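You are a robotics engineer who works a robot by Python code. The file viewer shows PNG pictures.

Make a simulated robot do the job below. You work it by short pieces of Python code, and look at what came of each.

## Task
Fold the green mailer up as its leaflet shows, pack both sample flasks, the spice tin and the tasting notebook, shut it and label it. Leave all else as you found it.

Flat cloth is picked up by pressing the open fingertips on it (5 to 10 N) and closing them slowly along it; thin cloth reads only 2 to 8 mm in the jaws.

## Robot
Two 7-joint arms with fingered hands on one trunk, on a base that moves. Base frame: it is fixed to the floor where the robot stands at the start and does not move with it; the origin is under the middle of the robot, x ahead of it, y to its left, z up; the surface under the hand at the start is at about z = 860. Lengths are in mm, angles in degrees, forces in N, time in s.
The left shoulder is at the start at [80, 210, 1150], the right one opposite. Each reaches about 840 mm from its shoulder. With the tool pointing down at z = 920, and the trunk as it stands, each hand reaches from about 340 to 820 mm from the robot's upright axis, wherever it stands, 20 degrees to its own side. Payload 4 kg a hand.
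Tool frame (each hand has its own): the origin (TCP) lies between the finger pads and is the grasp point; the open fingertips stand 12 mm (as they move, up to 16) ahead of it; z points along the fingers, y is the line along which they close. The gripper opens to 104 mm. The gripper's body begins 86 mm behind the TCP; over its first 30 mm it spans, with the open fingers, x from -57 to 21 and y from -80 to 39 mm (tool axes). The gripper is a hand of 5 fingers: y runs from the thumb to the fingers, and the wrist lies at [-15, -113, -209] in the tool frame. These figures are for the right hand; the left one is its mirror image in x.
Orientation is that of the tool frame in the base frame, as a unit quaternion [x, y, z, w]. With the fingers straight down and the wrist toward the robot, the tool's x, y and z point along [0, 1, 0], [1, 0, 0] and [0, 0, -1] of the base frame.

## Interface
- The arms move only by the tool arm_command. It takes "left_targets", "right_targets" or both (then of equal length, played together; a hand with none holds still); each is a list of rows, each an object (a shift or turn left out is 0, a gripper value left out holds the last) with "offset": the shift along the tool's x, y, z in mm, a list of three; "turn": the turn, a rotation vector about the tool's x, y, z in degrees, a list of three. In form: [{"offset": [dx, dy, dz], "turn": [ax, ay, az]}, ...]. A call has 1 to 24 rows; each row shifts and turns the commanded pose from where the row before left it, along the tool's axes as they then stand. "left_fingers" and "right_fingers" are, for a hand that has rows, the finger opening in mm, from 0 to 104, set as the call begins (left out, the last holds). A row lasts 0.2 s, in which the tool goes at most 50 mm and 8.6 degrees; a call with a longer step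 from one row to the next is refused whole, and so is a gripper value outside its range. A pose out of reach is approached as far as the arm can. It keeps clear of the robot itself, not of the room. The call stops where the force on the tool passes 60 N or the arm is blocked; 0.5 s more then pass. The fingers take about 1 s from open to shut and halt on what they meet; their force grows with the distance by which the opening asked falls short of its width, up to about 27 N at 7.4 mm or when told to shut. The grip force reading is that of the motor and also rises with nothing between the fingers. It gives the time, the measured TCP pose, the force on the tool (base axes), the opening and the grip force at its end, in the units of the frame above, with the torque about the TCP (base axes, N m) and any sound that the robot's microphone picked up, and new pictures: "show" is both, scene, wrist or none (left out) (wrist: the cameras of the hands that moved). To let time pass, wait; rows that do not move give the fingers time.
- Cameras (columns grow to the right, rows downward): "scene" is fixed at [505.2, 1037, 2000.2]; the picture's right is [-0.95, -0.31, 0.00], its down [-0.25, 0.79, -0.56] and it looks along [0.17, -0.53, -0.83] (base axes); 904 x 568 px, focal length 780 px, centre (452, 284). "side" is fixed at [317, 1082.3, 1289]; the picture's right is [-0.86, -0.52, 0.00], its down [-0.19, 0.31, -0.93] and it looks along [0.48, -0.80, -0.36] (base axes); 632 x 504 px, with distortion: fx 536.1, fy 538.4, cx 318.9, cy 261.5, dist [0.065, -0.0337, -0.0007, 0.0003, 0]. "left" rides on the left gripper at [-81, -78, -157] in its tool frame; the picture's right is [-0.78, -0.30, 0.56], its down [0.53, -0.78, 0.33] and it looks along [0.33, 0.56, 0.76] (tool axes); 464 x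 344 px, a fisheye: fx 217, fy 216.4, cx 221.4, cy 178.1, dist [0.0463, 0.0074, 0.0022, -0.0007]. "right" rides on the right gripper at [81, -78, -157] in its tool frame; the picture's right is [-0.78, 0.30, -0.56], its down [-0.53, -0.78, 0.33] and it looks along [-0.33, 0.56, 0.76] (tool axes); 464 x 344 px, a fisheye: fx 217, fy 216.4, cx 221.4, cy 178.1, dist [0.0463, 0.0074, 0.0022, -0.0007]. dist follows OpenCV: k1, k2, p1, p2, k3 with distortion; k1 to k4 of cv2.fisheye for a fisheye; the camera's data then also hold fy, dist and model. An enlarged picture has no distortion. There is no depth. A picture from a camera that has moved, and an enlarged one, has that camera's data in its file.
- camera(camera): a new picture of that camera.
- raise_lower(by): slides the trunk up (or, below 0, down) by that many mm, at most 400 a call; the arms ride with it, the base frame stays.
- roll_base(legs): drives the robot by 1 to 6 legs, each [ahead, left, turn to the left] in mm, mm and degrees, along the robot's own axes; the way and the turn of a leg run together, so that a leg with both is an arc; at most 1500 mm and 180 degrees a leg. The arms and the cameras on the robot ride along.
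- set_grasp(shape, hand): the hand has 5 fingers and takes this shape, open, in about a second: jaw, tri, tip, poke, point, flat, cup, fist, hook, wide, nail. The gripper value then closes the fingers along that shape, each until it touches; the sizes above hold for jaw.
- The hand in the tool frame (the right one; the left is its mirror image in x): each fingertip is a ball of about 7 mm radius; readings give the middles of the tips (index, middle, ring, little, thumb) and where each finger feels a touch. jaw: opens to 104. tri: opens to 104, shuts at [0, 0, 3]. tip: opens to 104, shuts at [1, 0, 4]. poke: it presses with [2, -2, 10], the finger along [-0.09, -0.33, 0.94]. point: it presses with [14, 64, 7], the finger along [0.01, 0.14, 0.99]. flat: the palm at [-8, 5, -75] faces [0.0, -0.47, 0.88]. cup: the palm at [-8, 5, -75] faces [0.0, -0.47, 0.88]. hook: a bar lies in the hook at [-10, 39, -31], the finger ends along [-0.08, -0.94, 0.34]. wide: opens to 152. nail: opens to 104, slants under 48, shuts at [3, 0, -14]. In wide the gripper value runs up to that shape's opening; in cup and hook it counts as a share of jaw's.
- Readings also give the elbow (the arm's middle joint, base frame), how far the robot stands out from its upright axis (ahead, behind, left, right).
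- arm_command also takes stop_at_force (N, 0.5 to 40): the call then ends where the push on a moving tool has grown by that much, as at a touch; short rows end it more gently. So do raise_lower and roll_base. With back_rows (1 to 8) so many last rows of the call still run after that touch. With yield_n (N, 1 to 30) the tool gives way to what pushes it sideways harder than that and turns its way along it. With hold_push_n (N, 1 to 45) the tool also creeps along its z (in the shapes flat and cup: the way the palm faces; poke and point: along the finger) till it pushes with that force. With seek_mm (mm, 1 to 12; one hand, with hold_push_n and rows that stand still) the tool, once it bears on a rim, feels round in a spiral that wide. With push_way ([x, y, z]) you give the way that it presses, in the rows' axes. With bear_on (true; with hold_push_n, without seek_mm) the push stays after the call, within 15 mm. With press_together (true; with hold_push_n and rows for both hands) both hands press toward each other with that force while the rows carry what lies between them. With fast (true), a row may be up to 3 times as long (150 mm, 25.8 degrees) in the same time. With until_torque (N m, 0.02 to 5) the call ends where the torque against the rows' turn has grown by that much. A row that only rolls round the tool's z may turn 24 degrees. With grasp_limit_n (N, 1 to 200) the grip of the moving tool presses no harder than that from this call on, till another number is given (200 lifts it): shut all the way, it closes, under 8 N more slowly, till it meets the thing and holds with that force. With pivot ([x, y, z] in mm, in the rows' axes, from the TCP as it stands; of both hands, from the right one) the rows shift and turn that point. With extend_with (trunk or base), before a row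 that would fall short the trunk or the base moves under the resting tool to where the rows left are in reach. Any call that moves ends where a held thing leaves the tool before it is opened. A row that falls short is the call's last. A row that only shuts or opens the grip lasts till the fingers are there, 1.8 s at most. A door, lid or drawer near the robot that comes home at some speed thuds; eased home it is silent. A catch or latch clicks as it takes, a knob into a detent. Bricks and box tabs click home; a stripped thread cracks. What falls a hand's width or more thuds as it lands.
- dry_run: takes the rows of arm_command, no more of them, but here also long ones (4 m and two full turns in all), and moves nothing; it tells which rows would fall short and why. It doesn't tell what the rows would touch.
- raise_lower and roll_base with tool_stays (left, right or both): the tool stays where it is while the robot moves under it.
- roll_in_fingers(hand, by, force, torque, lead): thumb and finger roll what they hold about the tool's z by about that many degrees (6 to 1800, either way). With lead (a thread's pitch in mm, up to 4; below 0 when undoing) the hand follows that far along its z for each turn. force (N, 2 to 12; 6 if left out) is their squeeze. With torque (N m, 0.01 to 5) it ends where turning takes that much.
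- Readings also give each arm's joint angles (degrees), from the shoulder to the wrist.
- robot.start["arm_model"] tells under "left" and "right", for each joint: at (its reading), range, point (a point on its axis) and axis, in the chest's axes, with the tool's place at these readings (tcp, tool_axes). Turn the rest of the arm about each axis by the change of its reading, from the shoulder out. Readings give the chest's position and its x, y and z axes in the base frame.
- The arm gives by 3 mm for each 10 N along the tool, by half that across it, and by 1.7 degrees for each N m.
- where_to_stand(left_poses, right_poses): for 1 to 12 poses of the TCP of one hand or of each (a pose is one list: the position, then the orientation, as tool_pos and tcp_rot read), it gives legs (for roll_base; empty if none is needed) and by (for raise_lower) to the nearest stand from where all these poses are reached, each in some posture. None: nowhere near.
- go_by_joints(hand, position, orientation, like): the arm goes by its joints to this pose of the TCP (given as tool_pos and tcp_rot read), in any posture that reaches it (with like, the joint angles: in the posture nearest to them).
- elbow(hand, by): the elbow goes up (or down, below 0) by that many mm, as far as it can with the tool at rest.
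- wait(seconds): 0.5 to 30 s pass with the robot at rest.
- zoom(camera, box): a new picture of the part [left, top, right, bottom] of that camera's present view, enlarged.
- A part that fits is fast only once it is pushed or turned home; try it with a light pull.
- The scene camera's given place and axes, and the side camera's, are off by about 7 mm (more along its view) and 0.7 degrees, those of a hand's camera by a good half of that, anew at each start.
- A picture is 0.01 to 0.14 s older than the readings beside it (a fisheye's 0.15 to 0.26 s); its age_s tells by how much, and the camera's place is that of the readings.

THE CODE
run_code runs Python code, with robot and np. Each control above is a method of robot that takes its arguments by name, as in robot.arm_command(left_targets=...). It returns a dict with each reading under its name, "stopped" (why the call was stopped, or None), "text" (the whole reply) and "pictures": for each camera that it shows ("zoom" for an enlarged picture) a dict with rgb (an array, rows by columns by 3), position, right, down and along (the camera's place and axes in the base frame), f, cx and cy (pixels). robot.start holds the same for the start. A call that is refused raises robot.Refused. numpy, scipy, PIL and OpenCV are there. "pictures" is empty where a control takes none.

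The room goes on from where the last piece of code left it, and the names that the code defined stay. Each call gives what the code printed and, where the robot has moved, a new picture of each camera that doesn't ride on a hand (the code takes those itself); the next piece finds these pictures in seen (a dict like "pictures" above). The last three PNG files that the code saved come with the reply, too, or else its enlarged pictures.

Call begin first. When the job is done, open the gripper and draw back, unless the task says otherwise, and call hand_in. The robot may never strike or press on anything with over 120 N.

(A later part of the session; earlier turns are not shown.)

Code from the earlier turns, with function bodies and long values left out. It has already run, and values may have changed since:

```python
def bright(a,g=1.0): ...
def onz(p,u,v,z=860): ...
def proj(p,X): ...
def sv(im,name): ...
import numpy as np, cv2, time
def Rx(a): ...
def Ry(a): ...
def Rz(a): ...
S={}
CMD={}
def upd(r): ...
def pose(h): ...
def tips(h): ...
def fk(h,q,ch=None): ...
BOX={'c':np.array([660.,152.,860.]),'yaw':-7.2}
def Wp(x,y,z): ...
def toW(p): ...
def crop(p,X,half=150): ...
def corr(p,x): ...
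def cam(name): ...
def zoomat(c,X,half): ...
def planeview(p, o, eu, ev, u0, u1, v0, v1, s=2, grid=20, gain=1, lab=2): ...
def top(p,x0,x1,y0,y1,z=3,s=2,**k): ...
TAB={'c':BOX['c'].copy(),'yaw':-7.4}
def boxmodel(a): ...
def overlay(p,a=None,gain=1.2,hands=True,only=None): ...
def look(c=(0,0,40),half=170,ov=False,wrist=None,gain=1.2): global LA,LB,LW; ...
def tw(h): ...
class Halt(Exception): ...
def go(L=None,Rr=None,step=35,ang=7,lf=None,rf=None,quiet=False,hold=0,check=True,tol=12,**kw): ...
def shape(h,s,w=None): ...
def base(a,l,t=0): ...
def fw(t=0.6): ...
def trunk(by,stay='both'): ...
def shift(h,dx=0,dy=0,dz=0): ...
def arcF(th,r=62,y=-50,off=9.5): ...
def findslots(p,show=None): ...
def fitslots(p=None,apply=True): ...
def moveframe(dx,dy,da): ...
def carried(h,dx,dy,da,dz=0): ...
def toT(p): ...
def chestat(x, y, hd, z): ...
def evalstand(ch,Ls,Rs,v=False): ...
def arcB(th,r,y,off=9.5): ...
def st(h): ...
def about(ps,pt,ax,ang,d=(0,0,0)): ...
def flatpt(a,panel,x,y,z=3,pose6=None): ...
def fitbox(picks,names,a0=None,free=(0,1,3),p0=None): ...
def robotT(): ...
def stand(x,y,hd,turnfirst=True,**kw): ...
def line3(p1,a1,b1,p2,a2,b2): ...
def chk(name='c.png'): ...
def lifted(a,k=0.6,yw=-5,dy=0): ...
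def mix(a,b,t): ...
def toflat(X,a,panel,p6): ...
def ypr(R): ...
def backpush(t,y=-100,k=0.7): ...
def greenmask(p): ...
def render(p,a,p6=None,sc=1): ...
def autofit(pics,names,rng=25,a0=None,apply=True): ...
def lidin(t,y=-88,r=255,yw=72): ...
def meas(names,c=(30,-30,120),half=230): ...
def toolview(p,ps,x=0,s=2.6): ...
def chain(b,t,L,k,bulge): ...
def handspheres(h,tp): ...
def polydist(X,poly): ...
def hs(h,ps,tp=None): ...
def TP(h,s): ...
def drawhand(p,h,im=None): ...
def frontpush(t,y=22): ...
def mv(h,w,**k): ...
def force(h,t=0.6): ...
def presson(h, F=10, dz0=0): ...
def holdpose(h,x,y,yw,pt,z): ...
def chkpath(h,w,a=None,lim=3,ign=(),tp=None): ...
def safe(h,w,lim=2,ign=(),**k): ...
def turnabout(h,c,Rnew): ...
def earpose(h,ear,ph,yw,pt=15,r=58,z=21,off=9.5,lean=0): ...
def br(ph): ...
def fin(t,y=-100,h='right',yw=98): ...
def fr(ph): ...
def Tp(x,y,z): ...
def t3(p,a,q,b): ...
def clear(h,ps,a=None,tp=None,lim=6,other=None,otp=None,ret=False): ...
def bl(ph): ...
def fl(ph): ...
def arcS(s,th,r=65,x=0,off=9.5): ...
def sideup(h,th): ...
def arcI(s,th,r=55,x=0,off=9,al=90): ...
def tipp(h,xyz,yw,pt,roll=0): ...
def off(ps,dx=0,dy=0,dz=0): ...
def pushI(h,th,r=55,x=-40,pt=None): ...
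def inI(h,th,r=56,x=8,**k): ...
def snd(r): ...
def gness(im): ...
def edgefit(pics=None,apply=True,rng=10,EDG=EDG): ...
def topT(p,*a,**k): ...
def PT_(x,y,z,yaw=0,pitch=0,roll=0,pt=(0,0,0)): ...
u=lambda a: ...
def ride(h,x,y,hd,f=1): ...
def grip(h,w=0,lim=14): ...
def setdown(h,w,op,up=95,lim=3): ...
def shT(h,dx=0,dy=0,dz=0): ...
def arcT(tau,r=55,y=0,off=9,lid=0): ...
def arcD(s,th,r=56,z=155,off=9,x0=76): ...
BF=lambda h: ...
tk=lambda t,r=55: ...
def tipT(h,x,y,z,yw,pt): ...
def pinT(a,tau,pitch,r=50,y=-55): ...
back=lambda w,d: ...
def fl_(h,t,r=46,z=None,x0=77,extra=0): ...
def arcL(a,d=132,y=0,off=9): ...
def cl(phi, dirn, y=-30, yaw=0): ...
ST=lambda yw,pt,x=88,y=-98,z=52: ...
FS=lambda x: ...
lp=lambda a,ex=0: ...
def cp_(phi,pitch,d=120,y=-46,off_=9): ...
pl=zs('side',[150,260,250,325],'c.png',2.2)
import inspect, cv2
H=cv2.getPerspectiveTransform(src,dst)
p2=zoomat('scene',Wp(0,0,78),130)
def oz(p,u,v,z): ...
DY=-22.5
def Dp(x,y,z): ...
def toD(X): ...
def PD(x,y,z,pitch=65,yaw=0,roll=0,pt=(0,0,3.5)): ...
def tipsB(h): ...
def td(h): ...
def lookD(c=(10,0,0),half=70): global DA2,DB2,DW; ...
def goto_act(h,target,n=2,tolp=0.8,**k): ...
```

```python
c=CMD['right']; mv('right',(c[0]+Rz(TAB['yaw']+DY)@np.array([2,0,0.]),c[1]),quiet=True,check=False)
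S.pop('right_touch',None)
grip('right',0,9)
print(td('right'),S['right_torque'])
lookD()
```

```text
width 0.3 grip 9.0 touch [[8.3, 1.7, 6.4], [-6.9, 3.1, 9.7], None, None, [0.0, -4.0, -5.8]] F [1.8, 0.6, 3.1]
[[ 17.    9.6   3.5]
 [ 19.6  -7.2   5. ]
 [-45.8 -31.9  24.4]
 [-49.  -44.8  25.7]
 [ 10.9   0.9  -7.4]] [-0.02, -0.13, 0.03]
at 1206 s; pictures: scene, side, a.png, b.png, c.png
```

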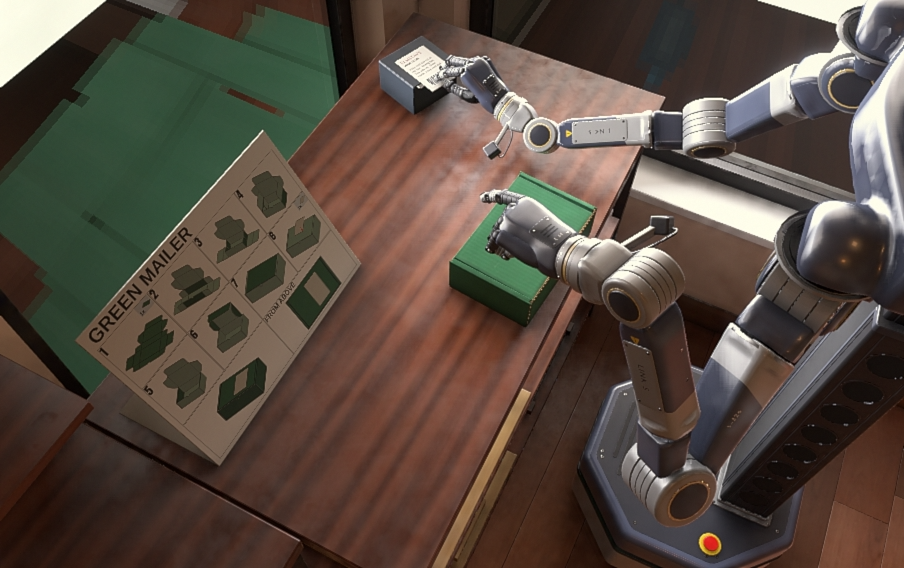

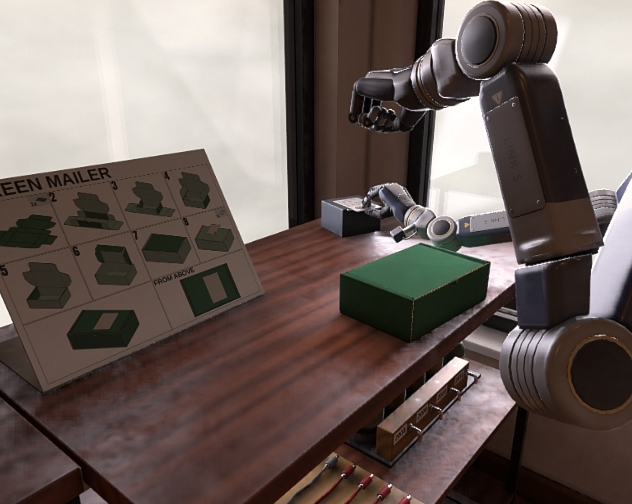

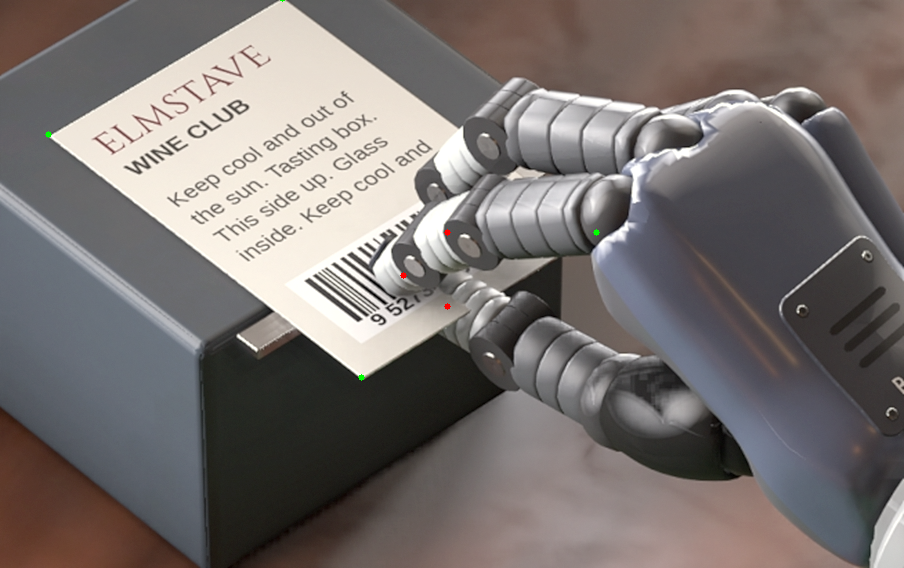

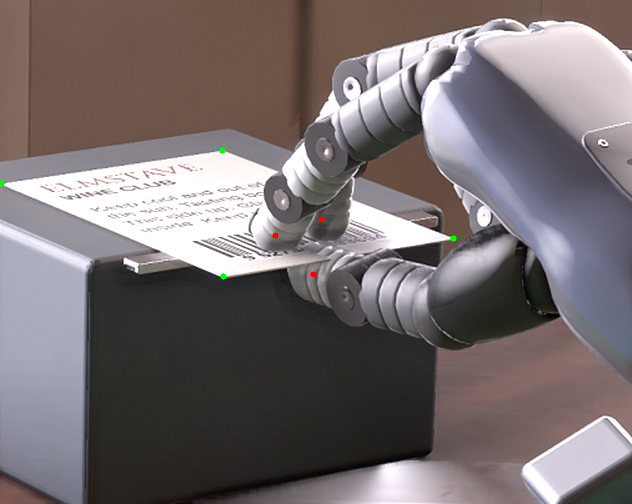

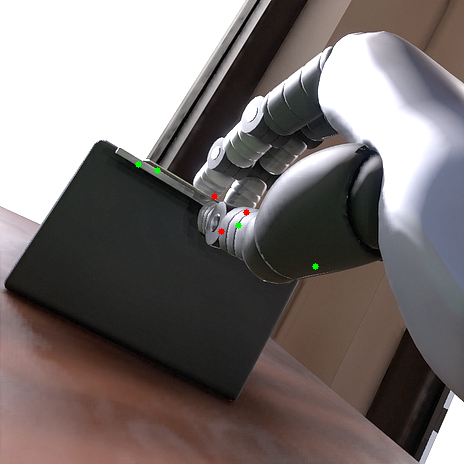

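```python
def shD(h,dx=0,dy=0,dz=0):
    c=CMD[h]; return (c[0]+Rz(TAB['yaw']+DY)@np.array([dx,dy,dz],float),c[1])
for i in range(4):
    r=mv('right',shD('right',-0.7,0,3),quiet=True,check=False,hold=2); snd(r)
    print(toD(pose('right')[0]).round(1),np.array(S['right_wrist_force'])@Rz(TAB['yaw']+DY),S['right_torque'],S['right_width'],r.get('right_touch'))
    if np.linalg.norm(S['right_wrist_force'])>7: break
lookD((40,0,0),80)
```

```text
[ 9.8 -0.1  2.6] [ 0.5 -0.6  0.2] [-0.03, -0.06, -0.04] 0.3 [[8.1, 1.8, 6.3], [-8.5, 2.3, 6.8], None, None, [1.1, -3.4, -4.3]]
[ 9.6 -0.1  4.5] [-0.   0.7  0.4] [0.0, -0.1, 0.03] 0.3 [[7.8, 2.2, 5.7], [-8.4, 2.2, 5.9], None, None, [-0.2, -3.1, -3.5]]
[10.  -0.3  7. ] [ 0.2 -0.3  0.8] [-0.03, -0.07, 0.04] 0.3 [[8.6, 1.6, 6.0], [-9.3, 1.3, 5.4], None, None, [-0.2, -1.7, -1.7]]
[9.3 1.3 9.8] [ 0.2 -0.1 -0.3] [-0.01, -0.06, 0.01] 0.3 [[7.8, 1.1, 6.2], [-9.2, 1.1, 5.3], None, None, [-0.4, -0.6, -1.0]]
at 1209 s; pictures: scene, side, a.png, b.png, c.png
```

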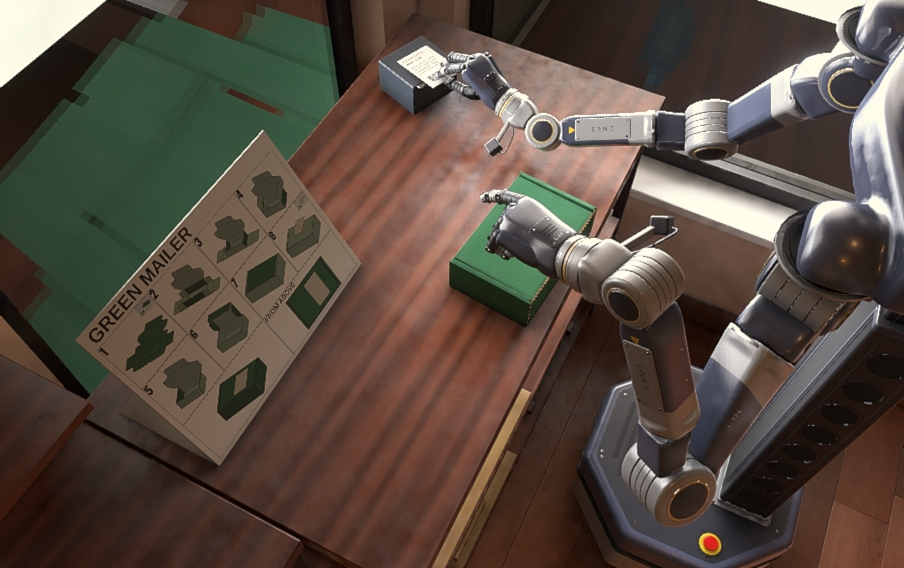

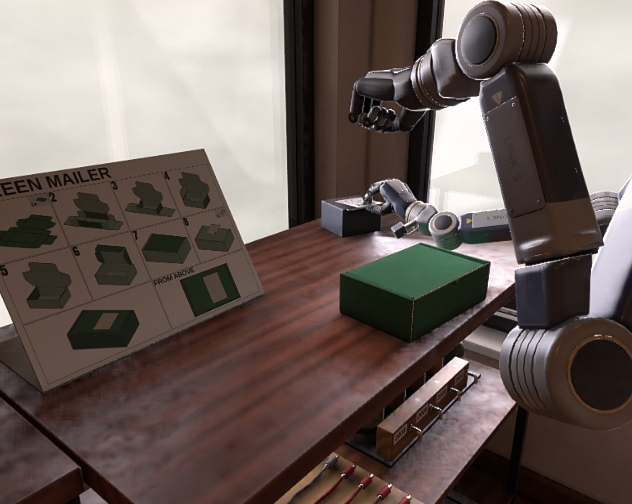

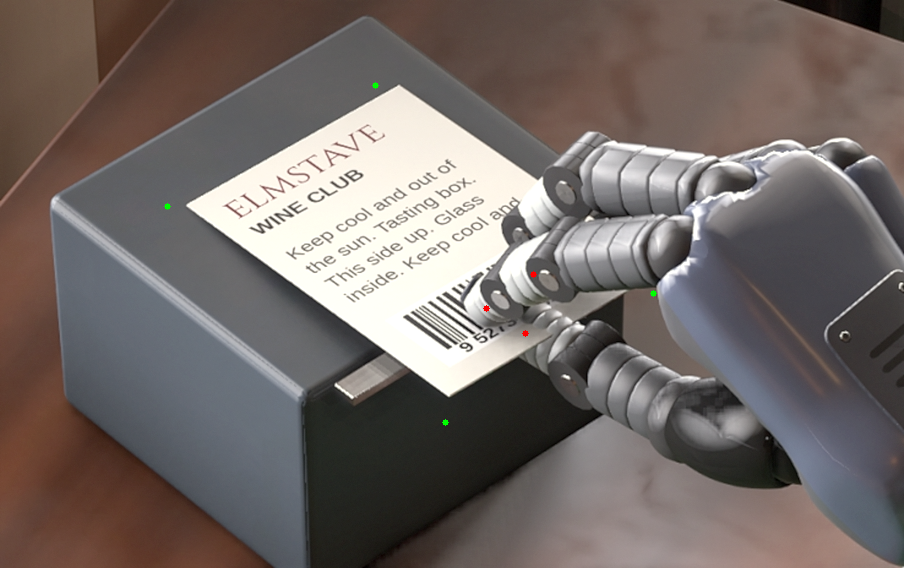

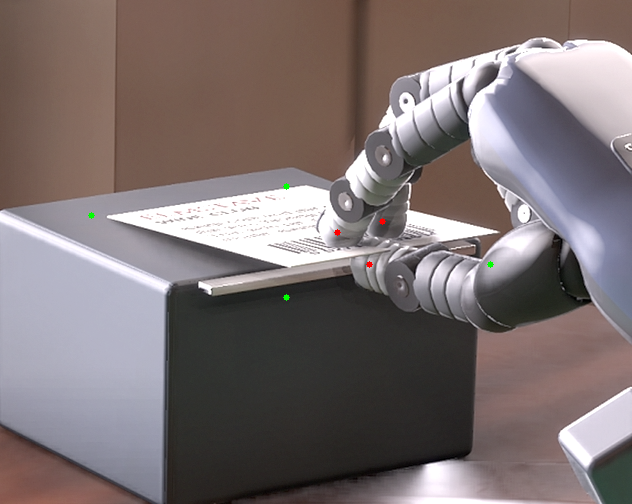

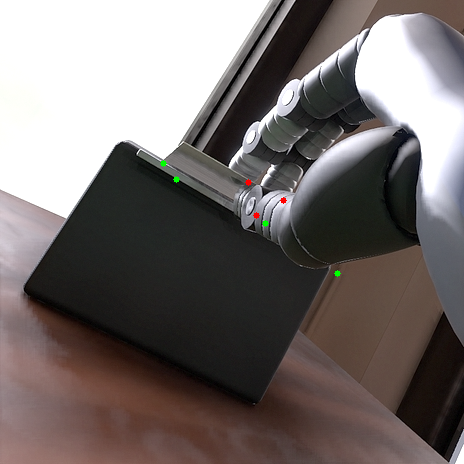

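```python
for i in range(4):
    r=mv('right',shD('right',0,0,16),quiet=True,check=False,hold=1,step=5); snd(r)
    print(toD(pose('right')[0]).round(1),np.array(S['right_wrist_force'])@Rz(TAB['yaw']+DY),S['right_width'],r.get('right_touch'))
lookD((40,0,45),90)
```

```text
[ 6.8 -0.8 26.9] [-0.1 -0.2  0.9] 0.3 [[8.0, 1.3, 5.2], [-9.6, -0.2, 3.5], None, None, [-0.2, -0.5, 0.6]]
[ 8.3  0.5 41.8] [-0.5  0.2 -0.1] 0.2 [[8.2, -0.3, 4.0], [-9.2, -0.1, 2.7], None, None, [0.2, 0.4, 2.2]]
[ 9.5  0.8 58.8] [-0.3 -0.6  0.6] 0.2 [[9.6, -0.1, 4.5], [-9.4, 1.1, 3.3], None, None, [0.3, 0.1, 1.8]]
[10.2  1.  74.6] [-1.  -0.5  0.1] 0.2 [[8.9, -0.4, 4.1], [-8.7, 1.4, 3.5], None, None, [0.3, -0.5, 2.3]]
at 1214 s; pictures: scene, side, a.png, b.png, c.png
```

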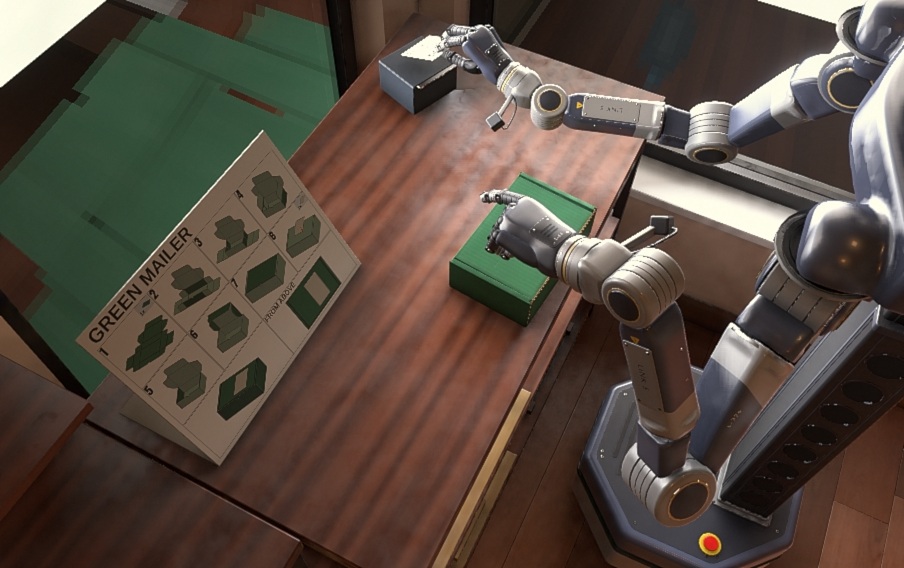

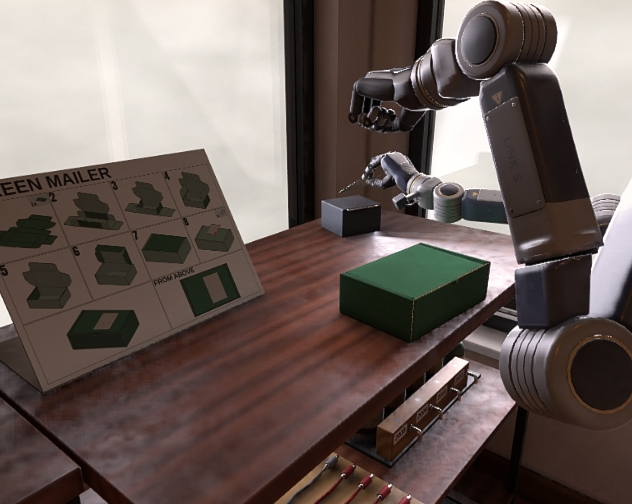

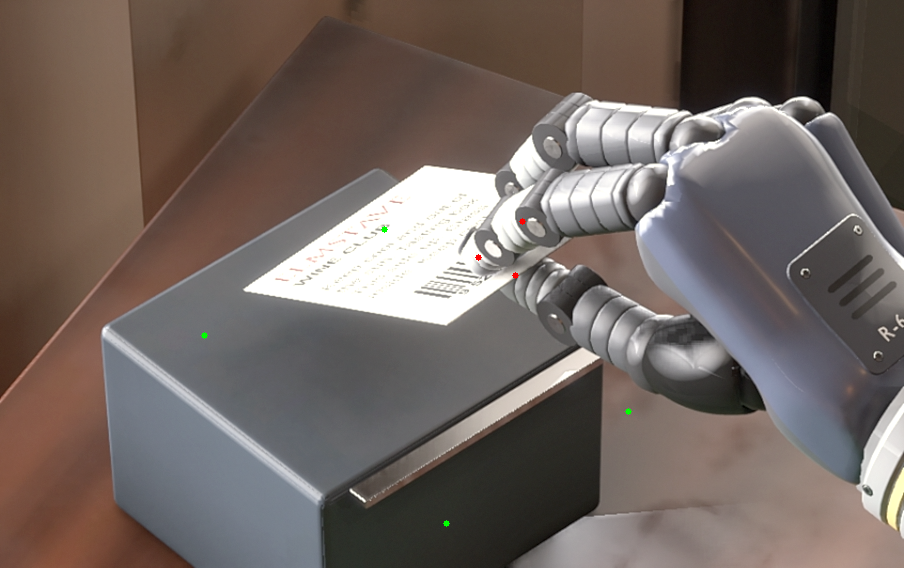

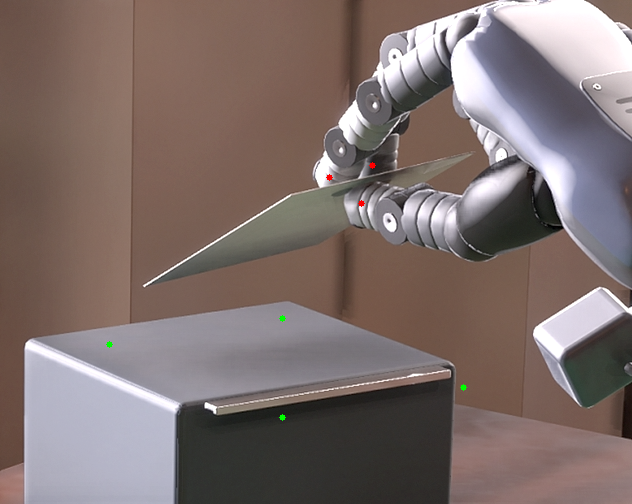

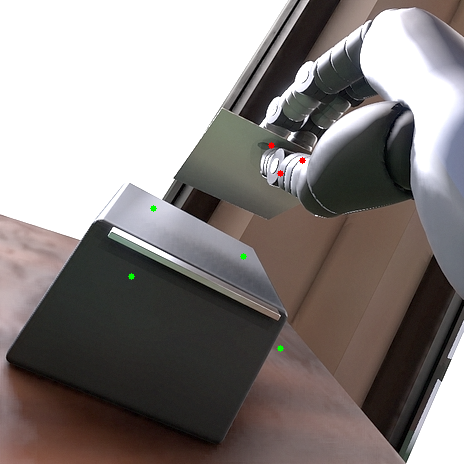

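```python
from scipy.optimize import least_squares
from scipy.spatial.transform import Rotation as Rot
LL,LWd=114.6,76
LCN={'bl':(LL/2,LWd/2,0),'br':(LL/2,-LWd/2,0),'fl':(-LL/2,LWd/2,0),'fr':(-LL/2,-LWd/2,0)}
def fitlabel(obs,c0,R0_):
    def f(x):
        R=Rot.from_rotvec(x[3:]).as_matrix()@R0_
        return np.concatenate([proj(p,c0+x[:3]+R@np.array(LCN[k]))[0]-np.array(uv) for p,k,uv in obs])
    s=least_squares(f,np.zeros(6),x_scale=[1,1,1,.01,.01,.01]); print('res px',s.fun.round(1))
    return c0+s.x[:3],Rot.from_rotvec(s.x[3:]).as_matrix()@R0_
lc,lR=fitlabel([(DA2,'bl',(244,290)),(DA2,'br',(426,166)),(DA2,'fl',(446,325)),(DB2,'bl',(143,286)),(DB2,'fl',(293,193)),(DB2,'fr',(473,152))],Tp(*Dp(50,0,55)),Rz(TAB['yaw']+DY)@Ry(25))
p,R=pose('right'); LT=((lc-p)@R,R.T@lR); print(LT[0].round(1)); print(LT[1].round(3))
for k in LCN: print(k,toD(lc+lR@np.array(LCN[k])).round(1),((lc+lR@np.array(LCN[k])-p)@R).round(1))
def labpose(xf,yc,zf,th,yaw=0,roll=0):
    # far edge middle at W(xf,yc,zf), label sloping down toward far end by th
    Rl=Rz(BOX['yaw']+yaw)@Ry(th)@Rx(roll); c=Wp(xf,yc,zf)-Rl@np.array([LL/2,0,0])
    Rt=Rl@LT[1].T; return (c-Rt@LT[0],Rt)
for th in (12,15,18,22,26):
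    q=labpose(57.5,-20.6,78,th); print(th,toW(q[0]).round(1),ypr(q[1]).round(1),clear('right',q,lim=25))
```

```text
res px [-0.5 -0.2 -0.2  0.5  1.4 -0.6 -0.   0.  -2.7  1.3  1.9 -1. ]
[-8.9 -2.  43.2]
[[-0.2  1.   0. ]
 [-0.  -0.   1. ]
 [ 1.   0.2  0.1]]
bl [100.   33.   24.4] [ 18.9  -5.6 106. ]
br [ 99.9 -42.7  31.1] [-56.   -4.   93.3]
fl [-1.4 37.9 77.5] [38.2 -0.1 -6.9]
fr [ -1.5 -37.8  84.3] [-36.7   1.5 -19.6]
12 [-41.7 -19.1  99. ] [-7.5 80.7 17. ] th2-F:-3 th2-Lid:2 th2-T:2 th1-F:3 th3-Lid:4 th3-T:9 th1-Lid:10
15 [-40.5 -19.1 104.2] [-5.7 77.7 15.2] th2-F:4 th1-F:7 th2-Lid:8 th2-T:8 th3-Lid:10 th1-Lid:14 th1-T:14
18 [-39.  -19.1 109.3] [-4.6 74.7 14.1] th2-F:11 th1-F:13 th2-Lid:15 th2-T:15 th3-Lid:16 th1-Lid:19 th1-T:19
22 [-36.6 -19.1 115.9] [-3.7 70.7 13.1] th2-F:21 th1-F:22 th2-Lid:23 th3-Lid:24 th2-T:25
26 [-33.7 -19.1 122.4] [-3.1 66.8 12.4]
at 1214 s; pictures: none, as the robot has not moved
```

```python
Rp=[labpose(57.5,-20.6,140,20),labpose(57.5,-20.6,78,17)]; Rp.append(off(Rp[1],-45,0,0))
Lp=[tipp('left',(48,-20,120),-60,15),tipp('left',(48,-20,86),-60,15),tipp('left',(-40,-20,84),-60,15)]
for x,y,hd,z in [(-511,-17,0.5,1230),(-560,-17,0.5,1230),(-580,-17,0.5,1230),(-560,0,0.5,1200)]:
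    print(x,y,hd,z); evalstand(chestat(x,y,hd,z),Lp,Rp,True)
for yw in(-45,-60,-80):
  for pt in (0,15,30):
    q=tipp('left',(48,-20,88),yw,pt); print(yw,pt,clear('left',q,lim=20,other=Rp[1]))
```

```text
-511 -17 0.5 1230
left e 0.0 mg 34 [ 37.  41. -45.  86.  71. -81. -48.] elbow T [-295.7  317.4  136.4] elbow chest [ 218.2  332.5 -234.1]
left e 0.0 mg 39 [ 41.  40. -51.  84.  73. -76. -52.] elbow T [-308.5  323.3  132.4] elbow chest [ 205.4  338.5 -238.1]
left e 0.0 mg 35 [ 62.  29. -66. 103.  70. -80. -50.] elbow T [-387.1  324.9  105.9] elbow chest [ 126.9  340.8 -264.6]
right e 0.0 mg 39 [ 44. -27. -81.  95.  32.  41. -61.] elbow T [-547.  -144.8  105.6] elbow chest [ -37.2 -127.4 -264.9]
right e 0.0 mg 46 [ 43. -20. -81.  81.  29.  54. -50.] elbow T [-523.4 -170.    90.1] elbow chest [ -13.8 -152.8 -280.4]
right e 0.0 mg 47 [ 27. -19. -75.  83.  37.  62. -57.] elbow T [-532.1 -199.4   88.5] elbow chest [ -22.6 -182.2 -282. ]
-560 -17 0.5 1230
left e 0.0 mg 38 [ 31.  49. -44.  73.  75. -77. -52.] elbow T [-308.4  317.6  162.4] elbow chest [ 254.5  332.4 -208.1]
left e 0.0 mg 44 [ 35.  48. -51.  71.  78. -71. -56.] elbow T [-317.5  327.7  161.2] elbow chest [ 245.5  342.6 -209.3]
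left e 0.0 mg 41 [ 53.  38. -63.  93.  76. -74. -50.] elbow T [-392.2  346.7  130.5] elbow chest [ 171.   362.2 -240. ]
right e 0.0 mg 57 [-39.   7. -16.  90.  72.  56. -80.] elbow T [-463.4 -221.2   70.3] elbow chest [  94.8 -205.1 -300.2]
right e 0.0 mg 52 [-36.   6. -20.  76.  61.  63. -63.] elbow T [-464.9 -224.7   70.2] elbow chest [  93.3 -208.5 -300.3]
right e 0.0 mg 46 [-36.   3. -27.  79.  63.  69. -67.] elbow T [-477.6 -237.2   69.9] elbow chest [  80.5 -220.9 -300.6]
-580 -17 0.5 1230
left e 0.0 mg 39 [ 28.  51. -42.  67.  76. -76. -55.] elbow T [-313.8  312.5  172.4] elbow chest [ 269.1  327.2 -198.1]
left e 0.0 mg 43 [ 30.  50. -47.  65.  78. -72. -58.] elbow T [-322.1  317.9  168. ] elbow chest [ 260.8  332.7 -202.5]
left e 0.0 mg 42 [ 49.  41. -61.  88.  77. -73. -51.] elbow T [-395.   348.8  139.2] elbow chest [ 188.2  364.1 -231.3]
right e 0.0 mg 53 [-54.   9.   3.  88.  69.  52. -78.] elbow T [-485.1 -205.5   71. ] elbow chest [  93.2 -189.3 -299.5]
right e 0.0 mg 54 [-41.   8. -12.  73.  59.  61. -61.] elbow T [-478.8 -214.7   70.8] elbow chest [  99.5 -198.6 -299.7]
right e 0.0 mg 48 [-38.   5. -22.  77.  62.  67. -66.] elbow T [-490.9 -230.1   69.9] elbow chest [  87.2 -213.9 -300.6]
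-560 0 0.5 1200
left e 0.0 mg 37 [ 29.  52. -43.  75.  75. -78. -47.] elbow T [-294.8  333.1  143.6] elbow chest [ 268.1  330.7 -196.9]
left e 0.0 mg 42 [ 32.  50. -49.  74.  77. -73. -50.] elbow T [-305.5  339.6  137.9] elbow chest [ 257.4  337.4 -202.6]
left e 0.0 mg 41 [ 50.  42. -62.  95.  76. -74. -44.] elbow T [-374.4  371.   113.1] elbow chest [ 188.8  369.4 -227.4]
right e 0.0 mg 50 [ -39.    6.  -14.   97. -104.  -52.   94.] elbow T [-469.2 -208.3   40. ] elbow chest [  89.  -209.1 -300.5]
right e 0.0 mg 47 [ -17.    4.  -37.   84. -117.  -59.  112.] elbow T [-472.  -220.8   40. ] elbow chest [  86.1 -221.5 -300.5]
right e 0.0 mg 46 [ -31.   -1.  -28.   88. -118.  -64.  109.] elbow T [-493.  -229.9   40.6] elbow chest [  65.  -230.4 -299.9]
-45 0 idx3-Lid:4 idx2-Lid:19
-45 15 idx3-Lid:4 th2-Lid:18 th3-Lid:18 idx2-Lid:20
-45 30 th2-Lid:2 th3-Lid:3 idx3-Lid:5 th1-Lid:6 mid2-Lid:7 mid3-Lid:7 ring2-Lid:10
-60 0 idx3-Lid:4 idx2-Lid:19
-60 15 idx3-Lid:4 th2-Lid:17 th3-Lid:18 idx2-Lid:20
-60 30 th2-Lid:2 th3-Lid:2 idx3-Lid:5 th1-Lid:5 mid2-Lid:6 mid3-Lid:6 ring2-Lid:10
-80 0 idx3-Lid:4 idx2-Lid:19
-80 15 idx3-Lid:5 th2-Lid:17 th3-Lid:17 idx2-Lid:20
-80 30 th2-Lid:1 th3-Lid:2 th1-Lid:4 idx3-Lid:5 mid2-Lid:6 mid3-Lid:6 ring2-Lid:9
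at 1214 s; pictures: none, as the robot has not moved
```

```python
r=safe('right',shD('right',-30,0,25),lim=10,step=15)
stand(-565,-17.6,0.5)
w=[labpose(110,-120,140,22,yaw=-5),labpose(57.5,-20.6,130,19)]
print(chkpath('right',w,lim=25))
r=safe('right',w,lim=12,step=20,ang=4)
print(r.get('right_touch'),S['right_width'])
```

```text
right W [ 295.9 -235.8  177.8] err [-1.1  1.7 -0.4] ae 0.3 F [-0.8 -0.3 -0.2] w 0.2 q [ 11  33 -29  68 -86 -31  96] elb [-283. -264.  106.]
None [-561.9  -15.5    0.4]
left W [-112.8  191.8  317.1] err [0. 0. 0.] ae 0.0 F [1.  0.4 0.1] w 0.1 q [ 71  53 -35 124  71 -85   2] elb [-419.  417.  176.]
right W [ 243.8 -243.6  177.6] err [0. 0. 0.] ae 0.0 F [ 0.5 -0.4 -0.9] w 0.2 q [ 11  33 -29  68 -86 -31  96] elb [-333. -259.  106.]
[]
right W [-37.  -19.2 163.8] err [ 1.4 -0.1  0.8] ae 0.2 F [-0.3 -0.6 -0.8] w 0.1 q [  -9    7  -49   89 -107  -60  102] elb [-452. -235.   69.]
[[8.5, -0.3, 2.5], [-9.3, 1.3, 3.6], None, None, [0.3, 0.2, 3.0]] 0.1
at 1221 s; pictures: scene, side
```

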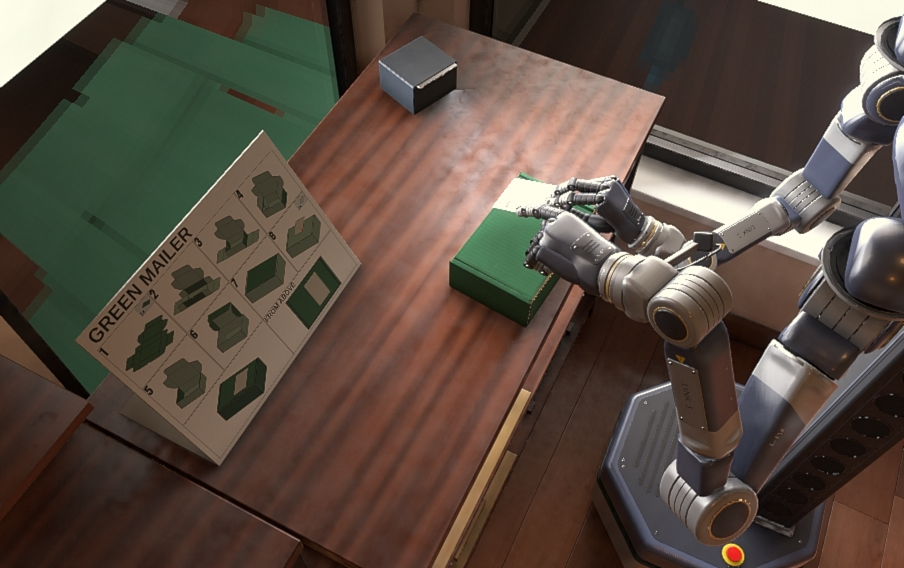

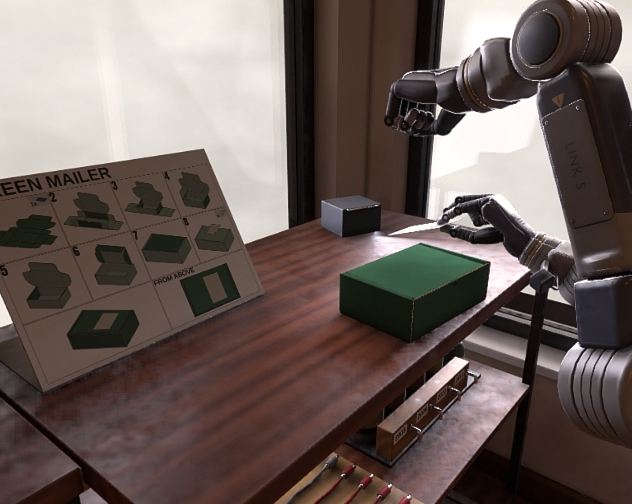

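```python
safe('left',PT_(-40,360,330,-25,30))
goto_act('right',labpose(57.5,-20.6,93,17),step=8)
def labcorners():
    p,R=pose('right'); c=p+R@LT[0]; Rl=R@LT[1]; return {k:c+Rl@np.array(v) for k,v in LCN.items()}
def lookL(c=(0,-20,85),half=95,pred=True):
    global LA,LB
    LA=zoomat('scene',Wp(*c),half); LB=zoomat('side',Wp(*c),half)
    for p,n in((LA,'a'),(LB,'b')):
        im=np.ascontiguousarray(p['rgb'].copy())
        if pred:
            for q in labcorners().values():
                u,v=proj(p,q)[0]; cv2.circle(im,(int(round(u)),int(round(v))),2,(255,0,0),-1)
        for x in(57.8,-56.8):
            for y in(17.4,-58.6):
                u,v=proj(p,Wp(x,y,76.7+x*0.024))[0]; cv2.circle(im,(int(round(u)),int(round(v))),2,(0,0,255),-1)
        sv(im,n+'.png')
lookL()
print({k:toW(v).round(1) for k,v in labcorners().items()})
```

```text
left W [-53.4 301.5 331.6] err [0.9 0.9 1.6] ae 0.4 F [ 0.1 -0.2  0.5] w 0.1 q [ 67  62 -31  94  81 -81 -22] elb [-393.  435.  209.]
right err [-0.  -0.8 -1.3] F [ 0.2 -0.6  0.3]
{'bl': array([57.3, 17. , 90.8]), 'br': array([ 57.5, -59. ,  90.9]), 'fl': array([-52. ,  16.6, 125.3]), 'fr': array([-51.8, -59.4, 125.4])}
at 1226 s; pictures: scene, side, a.png, b.png
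```

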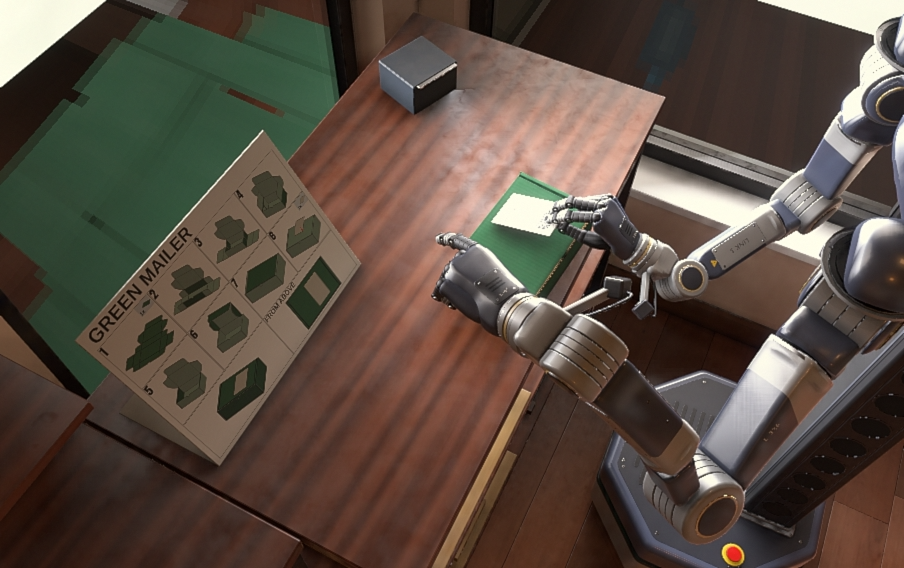

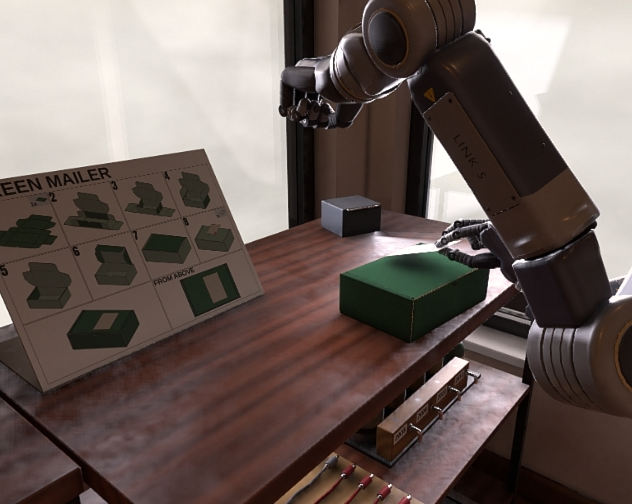

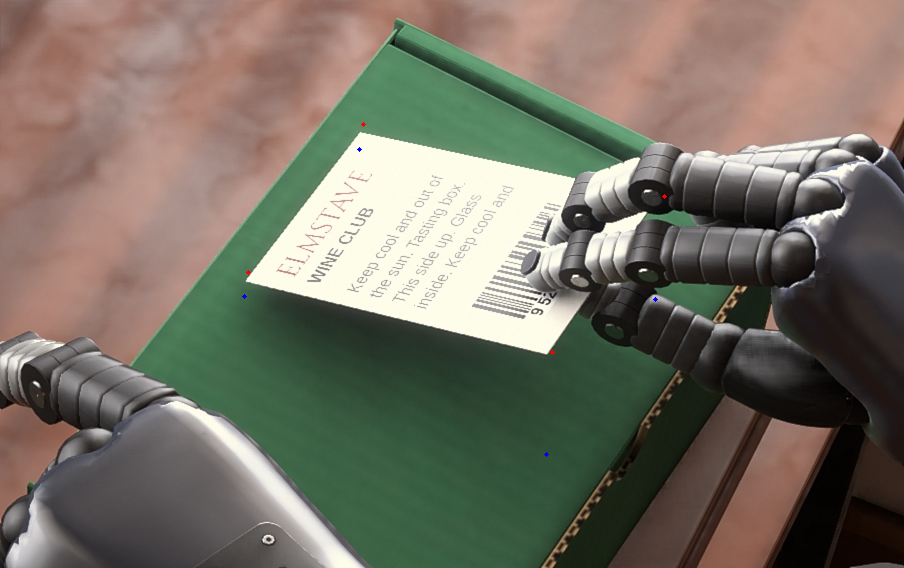

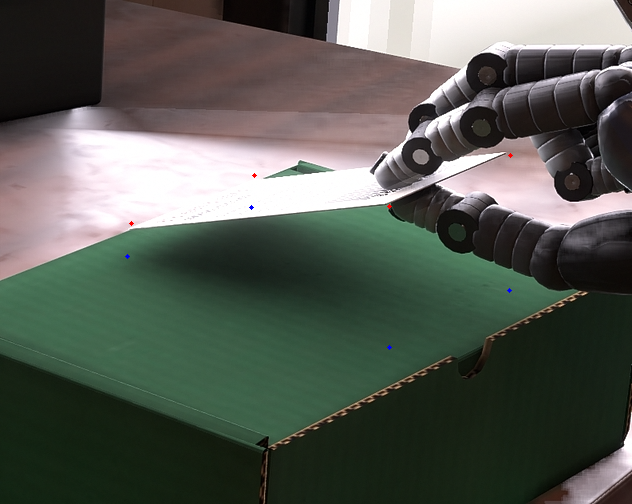

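```python
p,R=pose('right')
lc,lR=fitlabel([(LA,'bl',(246,281)),(LA,'br',(361,132)),(LA,'fl',(548,354)),(LB,'bl',(131,229)),(LB,'fl',(386,204)),(LB,'fr',(505,152))],p+R@LT[0],R@LT[1])
LT=((lc-p)@R,R.T@lR)
print({k:toW(v).round(1) for k,v in labcorners().items()})
# box check by corners
for n,pp,uv,z in(('BR',LA,(398,19),79),('FL',LB,(264,449),79),('BRs',LB,(300,161),79)):
    print(n,toW(onz(pp,*uv,859.5+z)).round(1))
q=labpose(57.5,-20.6,78,17); print(toW(q[0]).round(1),ypr(q[1]).round(1),clear('right',q,lim=25))
```

```text
res px [ 0.6 -0.4  0.3 -0.1  0.6 -0.2 -2.7  0.8 -0.4  0.1  1.4 -0.3]
{'bl': array([56.5, 19.1, 89.1]), 'br': array([ 57. , -56.9,  89.4]), 'fl': array([-51.8,  18.6, 126.5]), 'fr': array([-51.3, -57.4, 126.8])}
BR [  76.1 -116.6   79. ]
FL [-80.7 121.7  79. ]
BRs [  75.1 -115.1   79. ]
[-39.7 -21.1 106.6] [-6.7 77.3 16.1] th2-F:6 th1-F:8 th2-Lid:10 th2-T:10 th3-Lid:11 th1-Lid:15 th1-T:15
at 1226 s; pictures: none, as the robot has not moved
```

```python
cs=np.array([toW(onz(p2,*uv,859.5+79)) for uv in [(166,389),(436,53),(724,190),(475,550)]]); print(cs.round(1),cs.mean(0))
im=cv2.resize(bright(pl['rgb'],1.3),None,fx=2,fy=2,interpolation=cv2.INTER_CUBIC)
Hs=np.array([[0,-3,450],[-3,0,300],[0,0,1.]])@H
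out=cv2.warpPerspective(bright(pl['rgb'],1.5),Hs,(900,600),flags=cv2.INTER_CUBIC); sv(out,'a.png')
```

```text
[[  76.6  121.9   79. ]
 [  75.6 -116.4   79. ]
 [ -79.3 -116.4   79. ]
 [ -80.   120.7   79. ]] [-1.8  2.5 79. ]
at 1226 s; pictures: a.png
```

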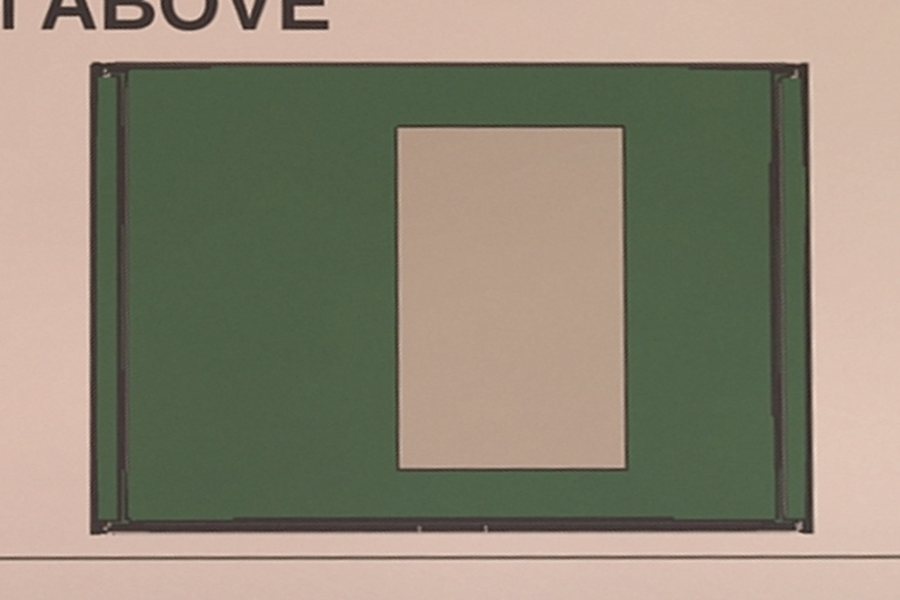

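```python
goto_act('right',labpose(55.8,-17.5,84,18),step=4)
goto_act('right',labpose(55.8,-17.5,77.8,17.5),step=2,tolp=0.7)
print({k:toW(v).round(1) for k,v in labcorners().items()},S['right_touch'])
def lookL(c=(0,-20,85),half=95,pred=True):
    global LA,LB
    LA=zoomat('scene',Wp(*c),half); LB=zoomat('side',Wp(*c),half)
    for p,n in((LA,'a'),(LB,'b')):
        im=np.ascontiguousarray(p['rgb'].copy())
        if pred:
            for q in labcorners().values():
                u,v=proj(p,q)[0]; cv2.circle(im,(int(round(u)),int(round(v))),2,(255,0,0),-1)
        for x in(55.8,-58.8):
            for y in(20.5,-55.5):
                u,v=proj(p,Wp(x,y,76.7+x*0.024))[0]; cv2.circle(im,(int(round(u)),int(round(v))),2,(0,0,255),-1)
        sv(im,n+'.png')
lookL()
```

```text
right err [ 0.3  1.  -0.3] F [ 0.2  0.6 -0.4]
right err [0.6 0.2 0.4] F [ 0.7  0.2 -0.1]
{'bl': array([55.6, 20.1, 75.6]), 'br': array([ 56. , -55.8,  75.8]), 'fl': array([-53.6,  19.7, 110.2]), 'fr': array([-53.2, -56.3, 110.5])} [[8.9, 0.5, 2.6], [-8.7, 1.7, 2.7], None, None, [1.9, 0.8, 2.2]]
at 1230 s; pictures: scene, side, a.png, b.png
```

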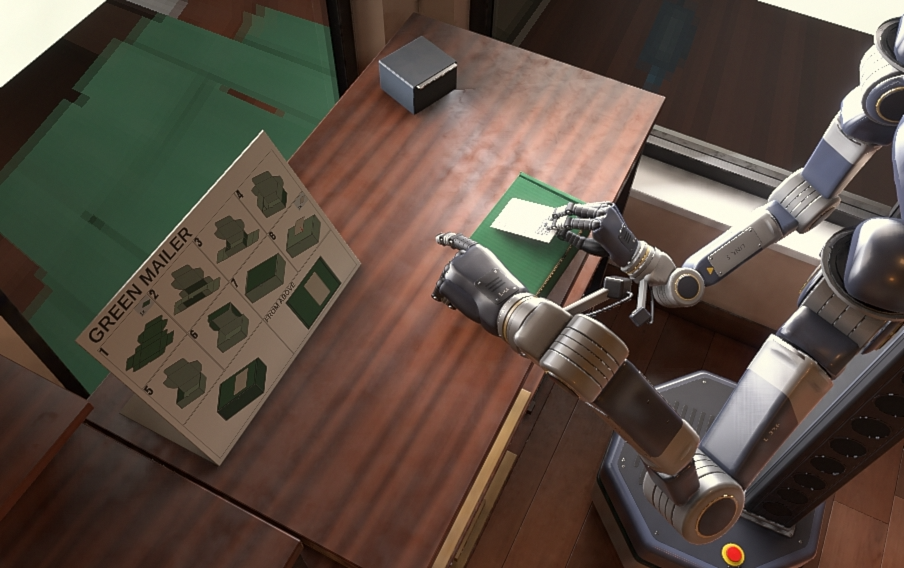

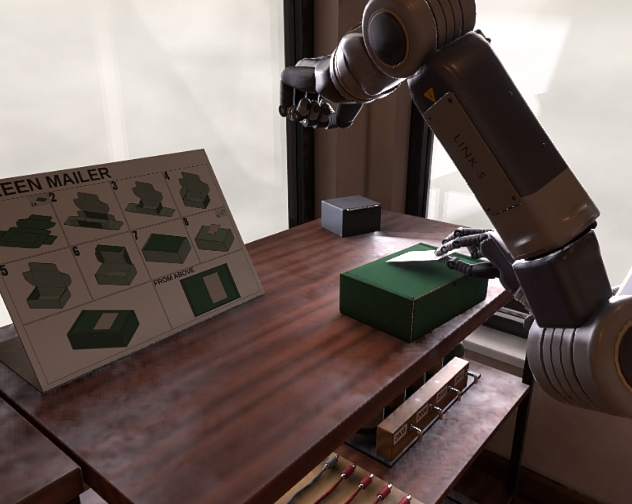

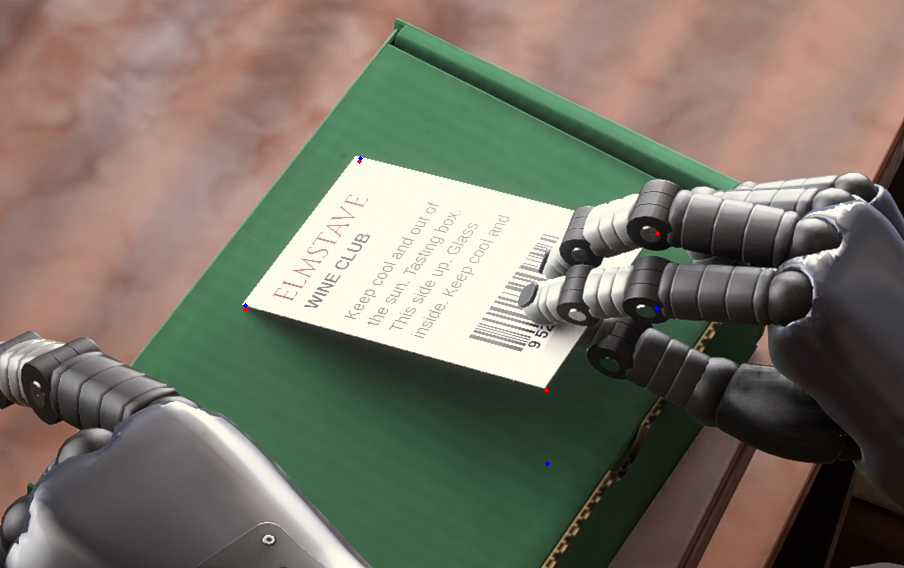

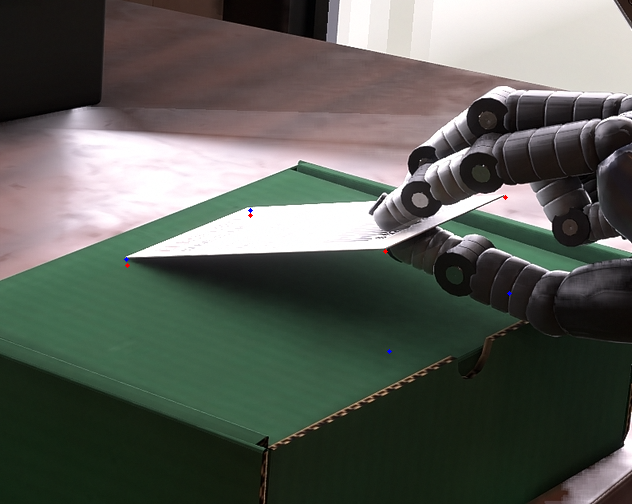

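```python
w=[tipp('left',(45,150,230),-55,20),tipp('left',(49,-16,135),-65,12),tipp('left',(49,-17,100),-65,12)]
print(chkpath('left',w,lim=25))
safe('left',w[:2],lim=12,step=30)
goto_act('left',w[2],step=8)
print(tw('left')[0],clear('left',pose('left'),lim=30,other=pose('right')))
lookL(pred=False)
```

```text
[(16.5, 'idx3', 'Lid', '33/34')]
left W [ 34.6  43.7 121.8] err [-1.  -0.6 -1.2] ae 0.2 F [1.  0.1 0.1] w 0.1 q [ 32  57 -50  70  82 -79 -53] elb [-280.  339.  195.]
left err [0.3 0.8 0.6] F [-0.1  0.8  0.3]
[ 48.7 -17.4 102.1] idx3-Lid:17 idx3-B:28
at 1237 s; pictures: scene, side, a.png, b.png
```

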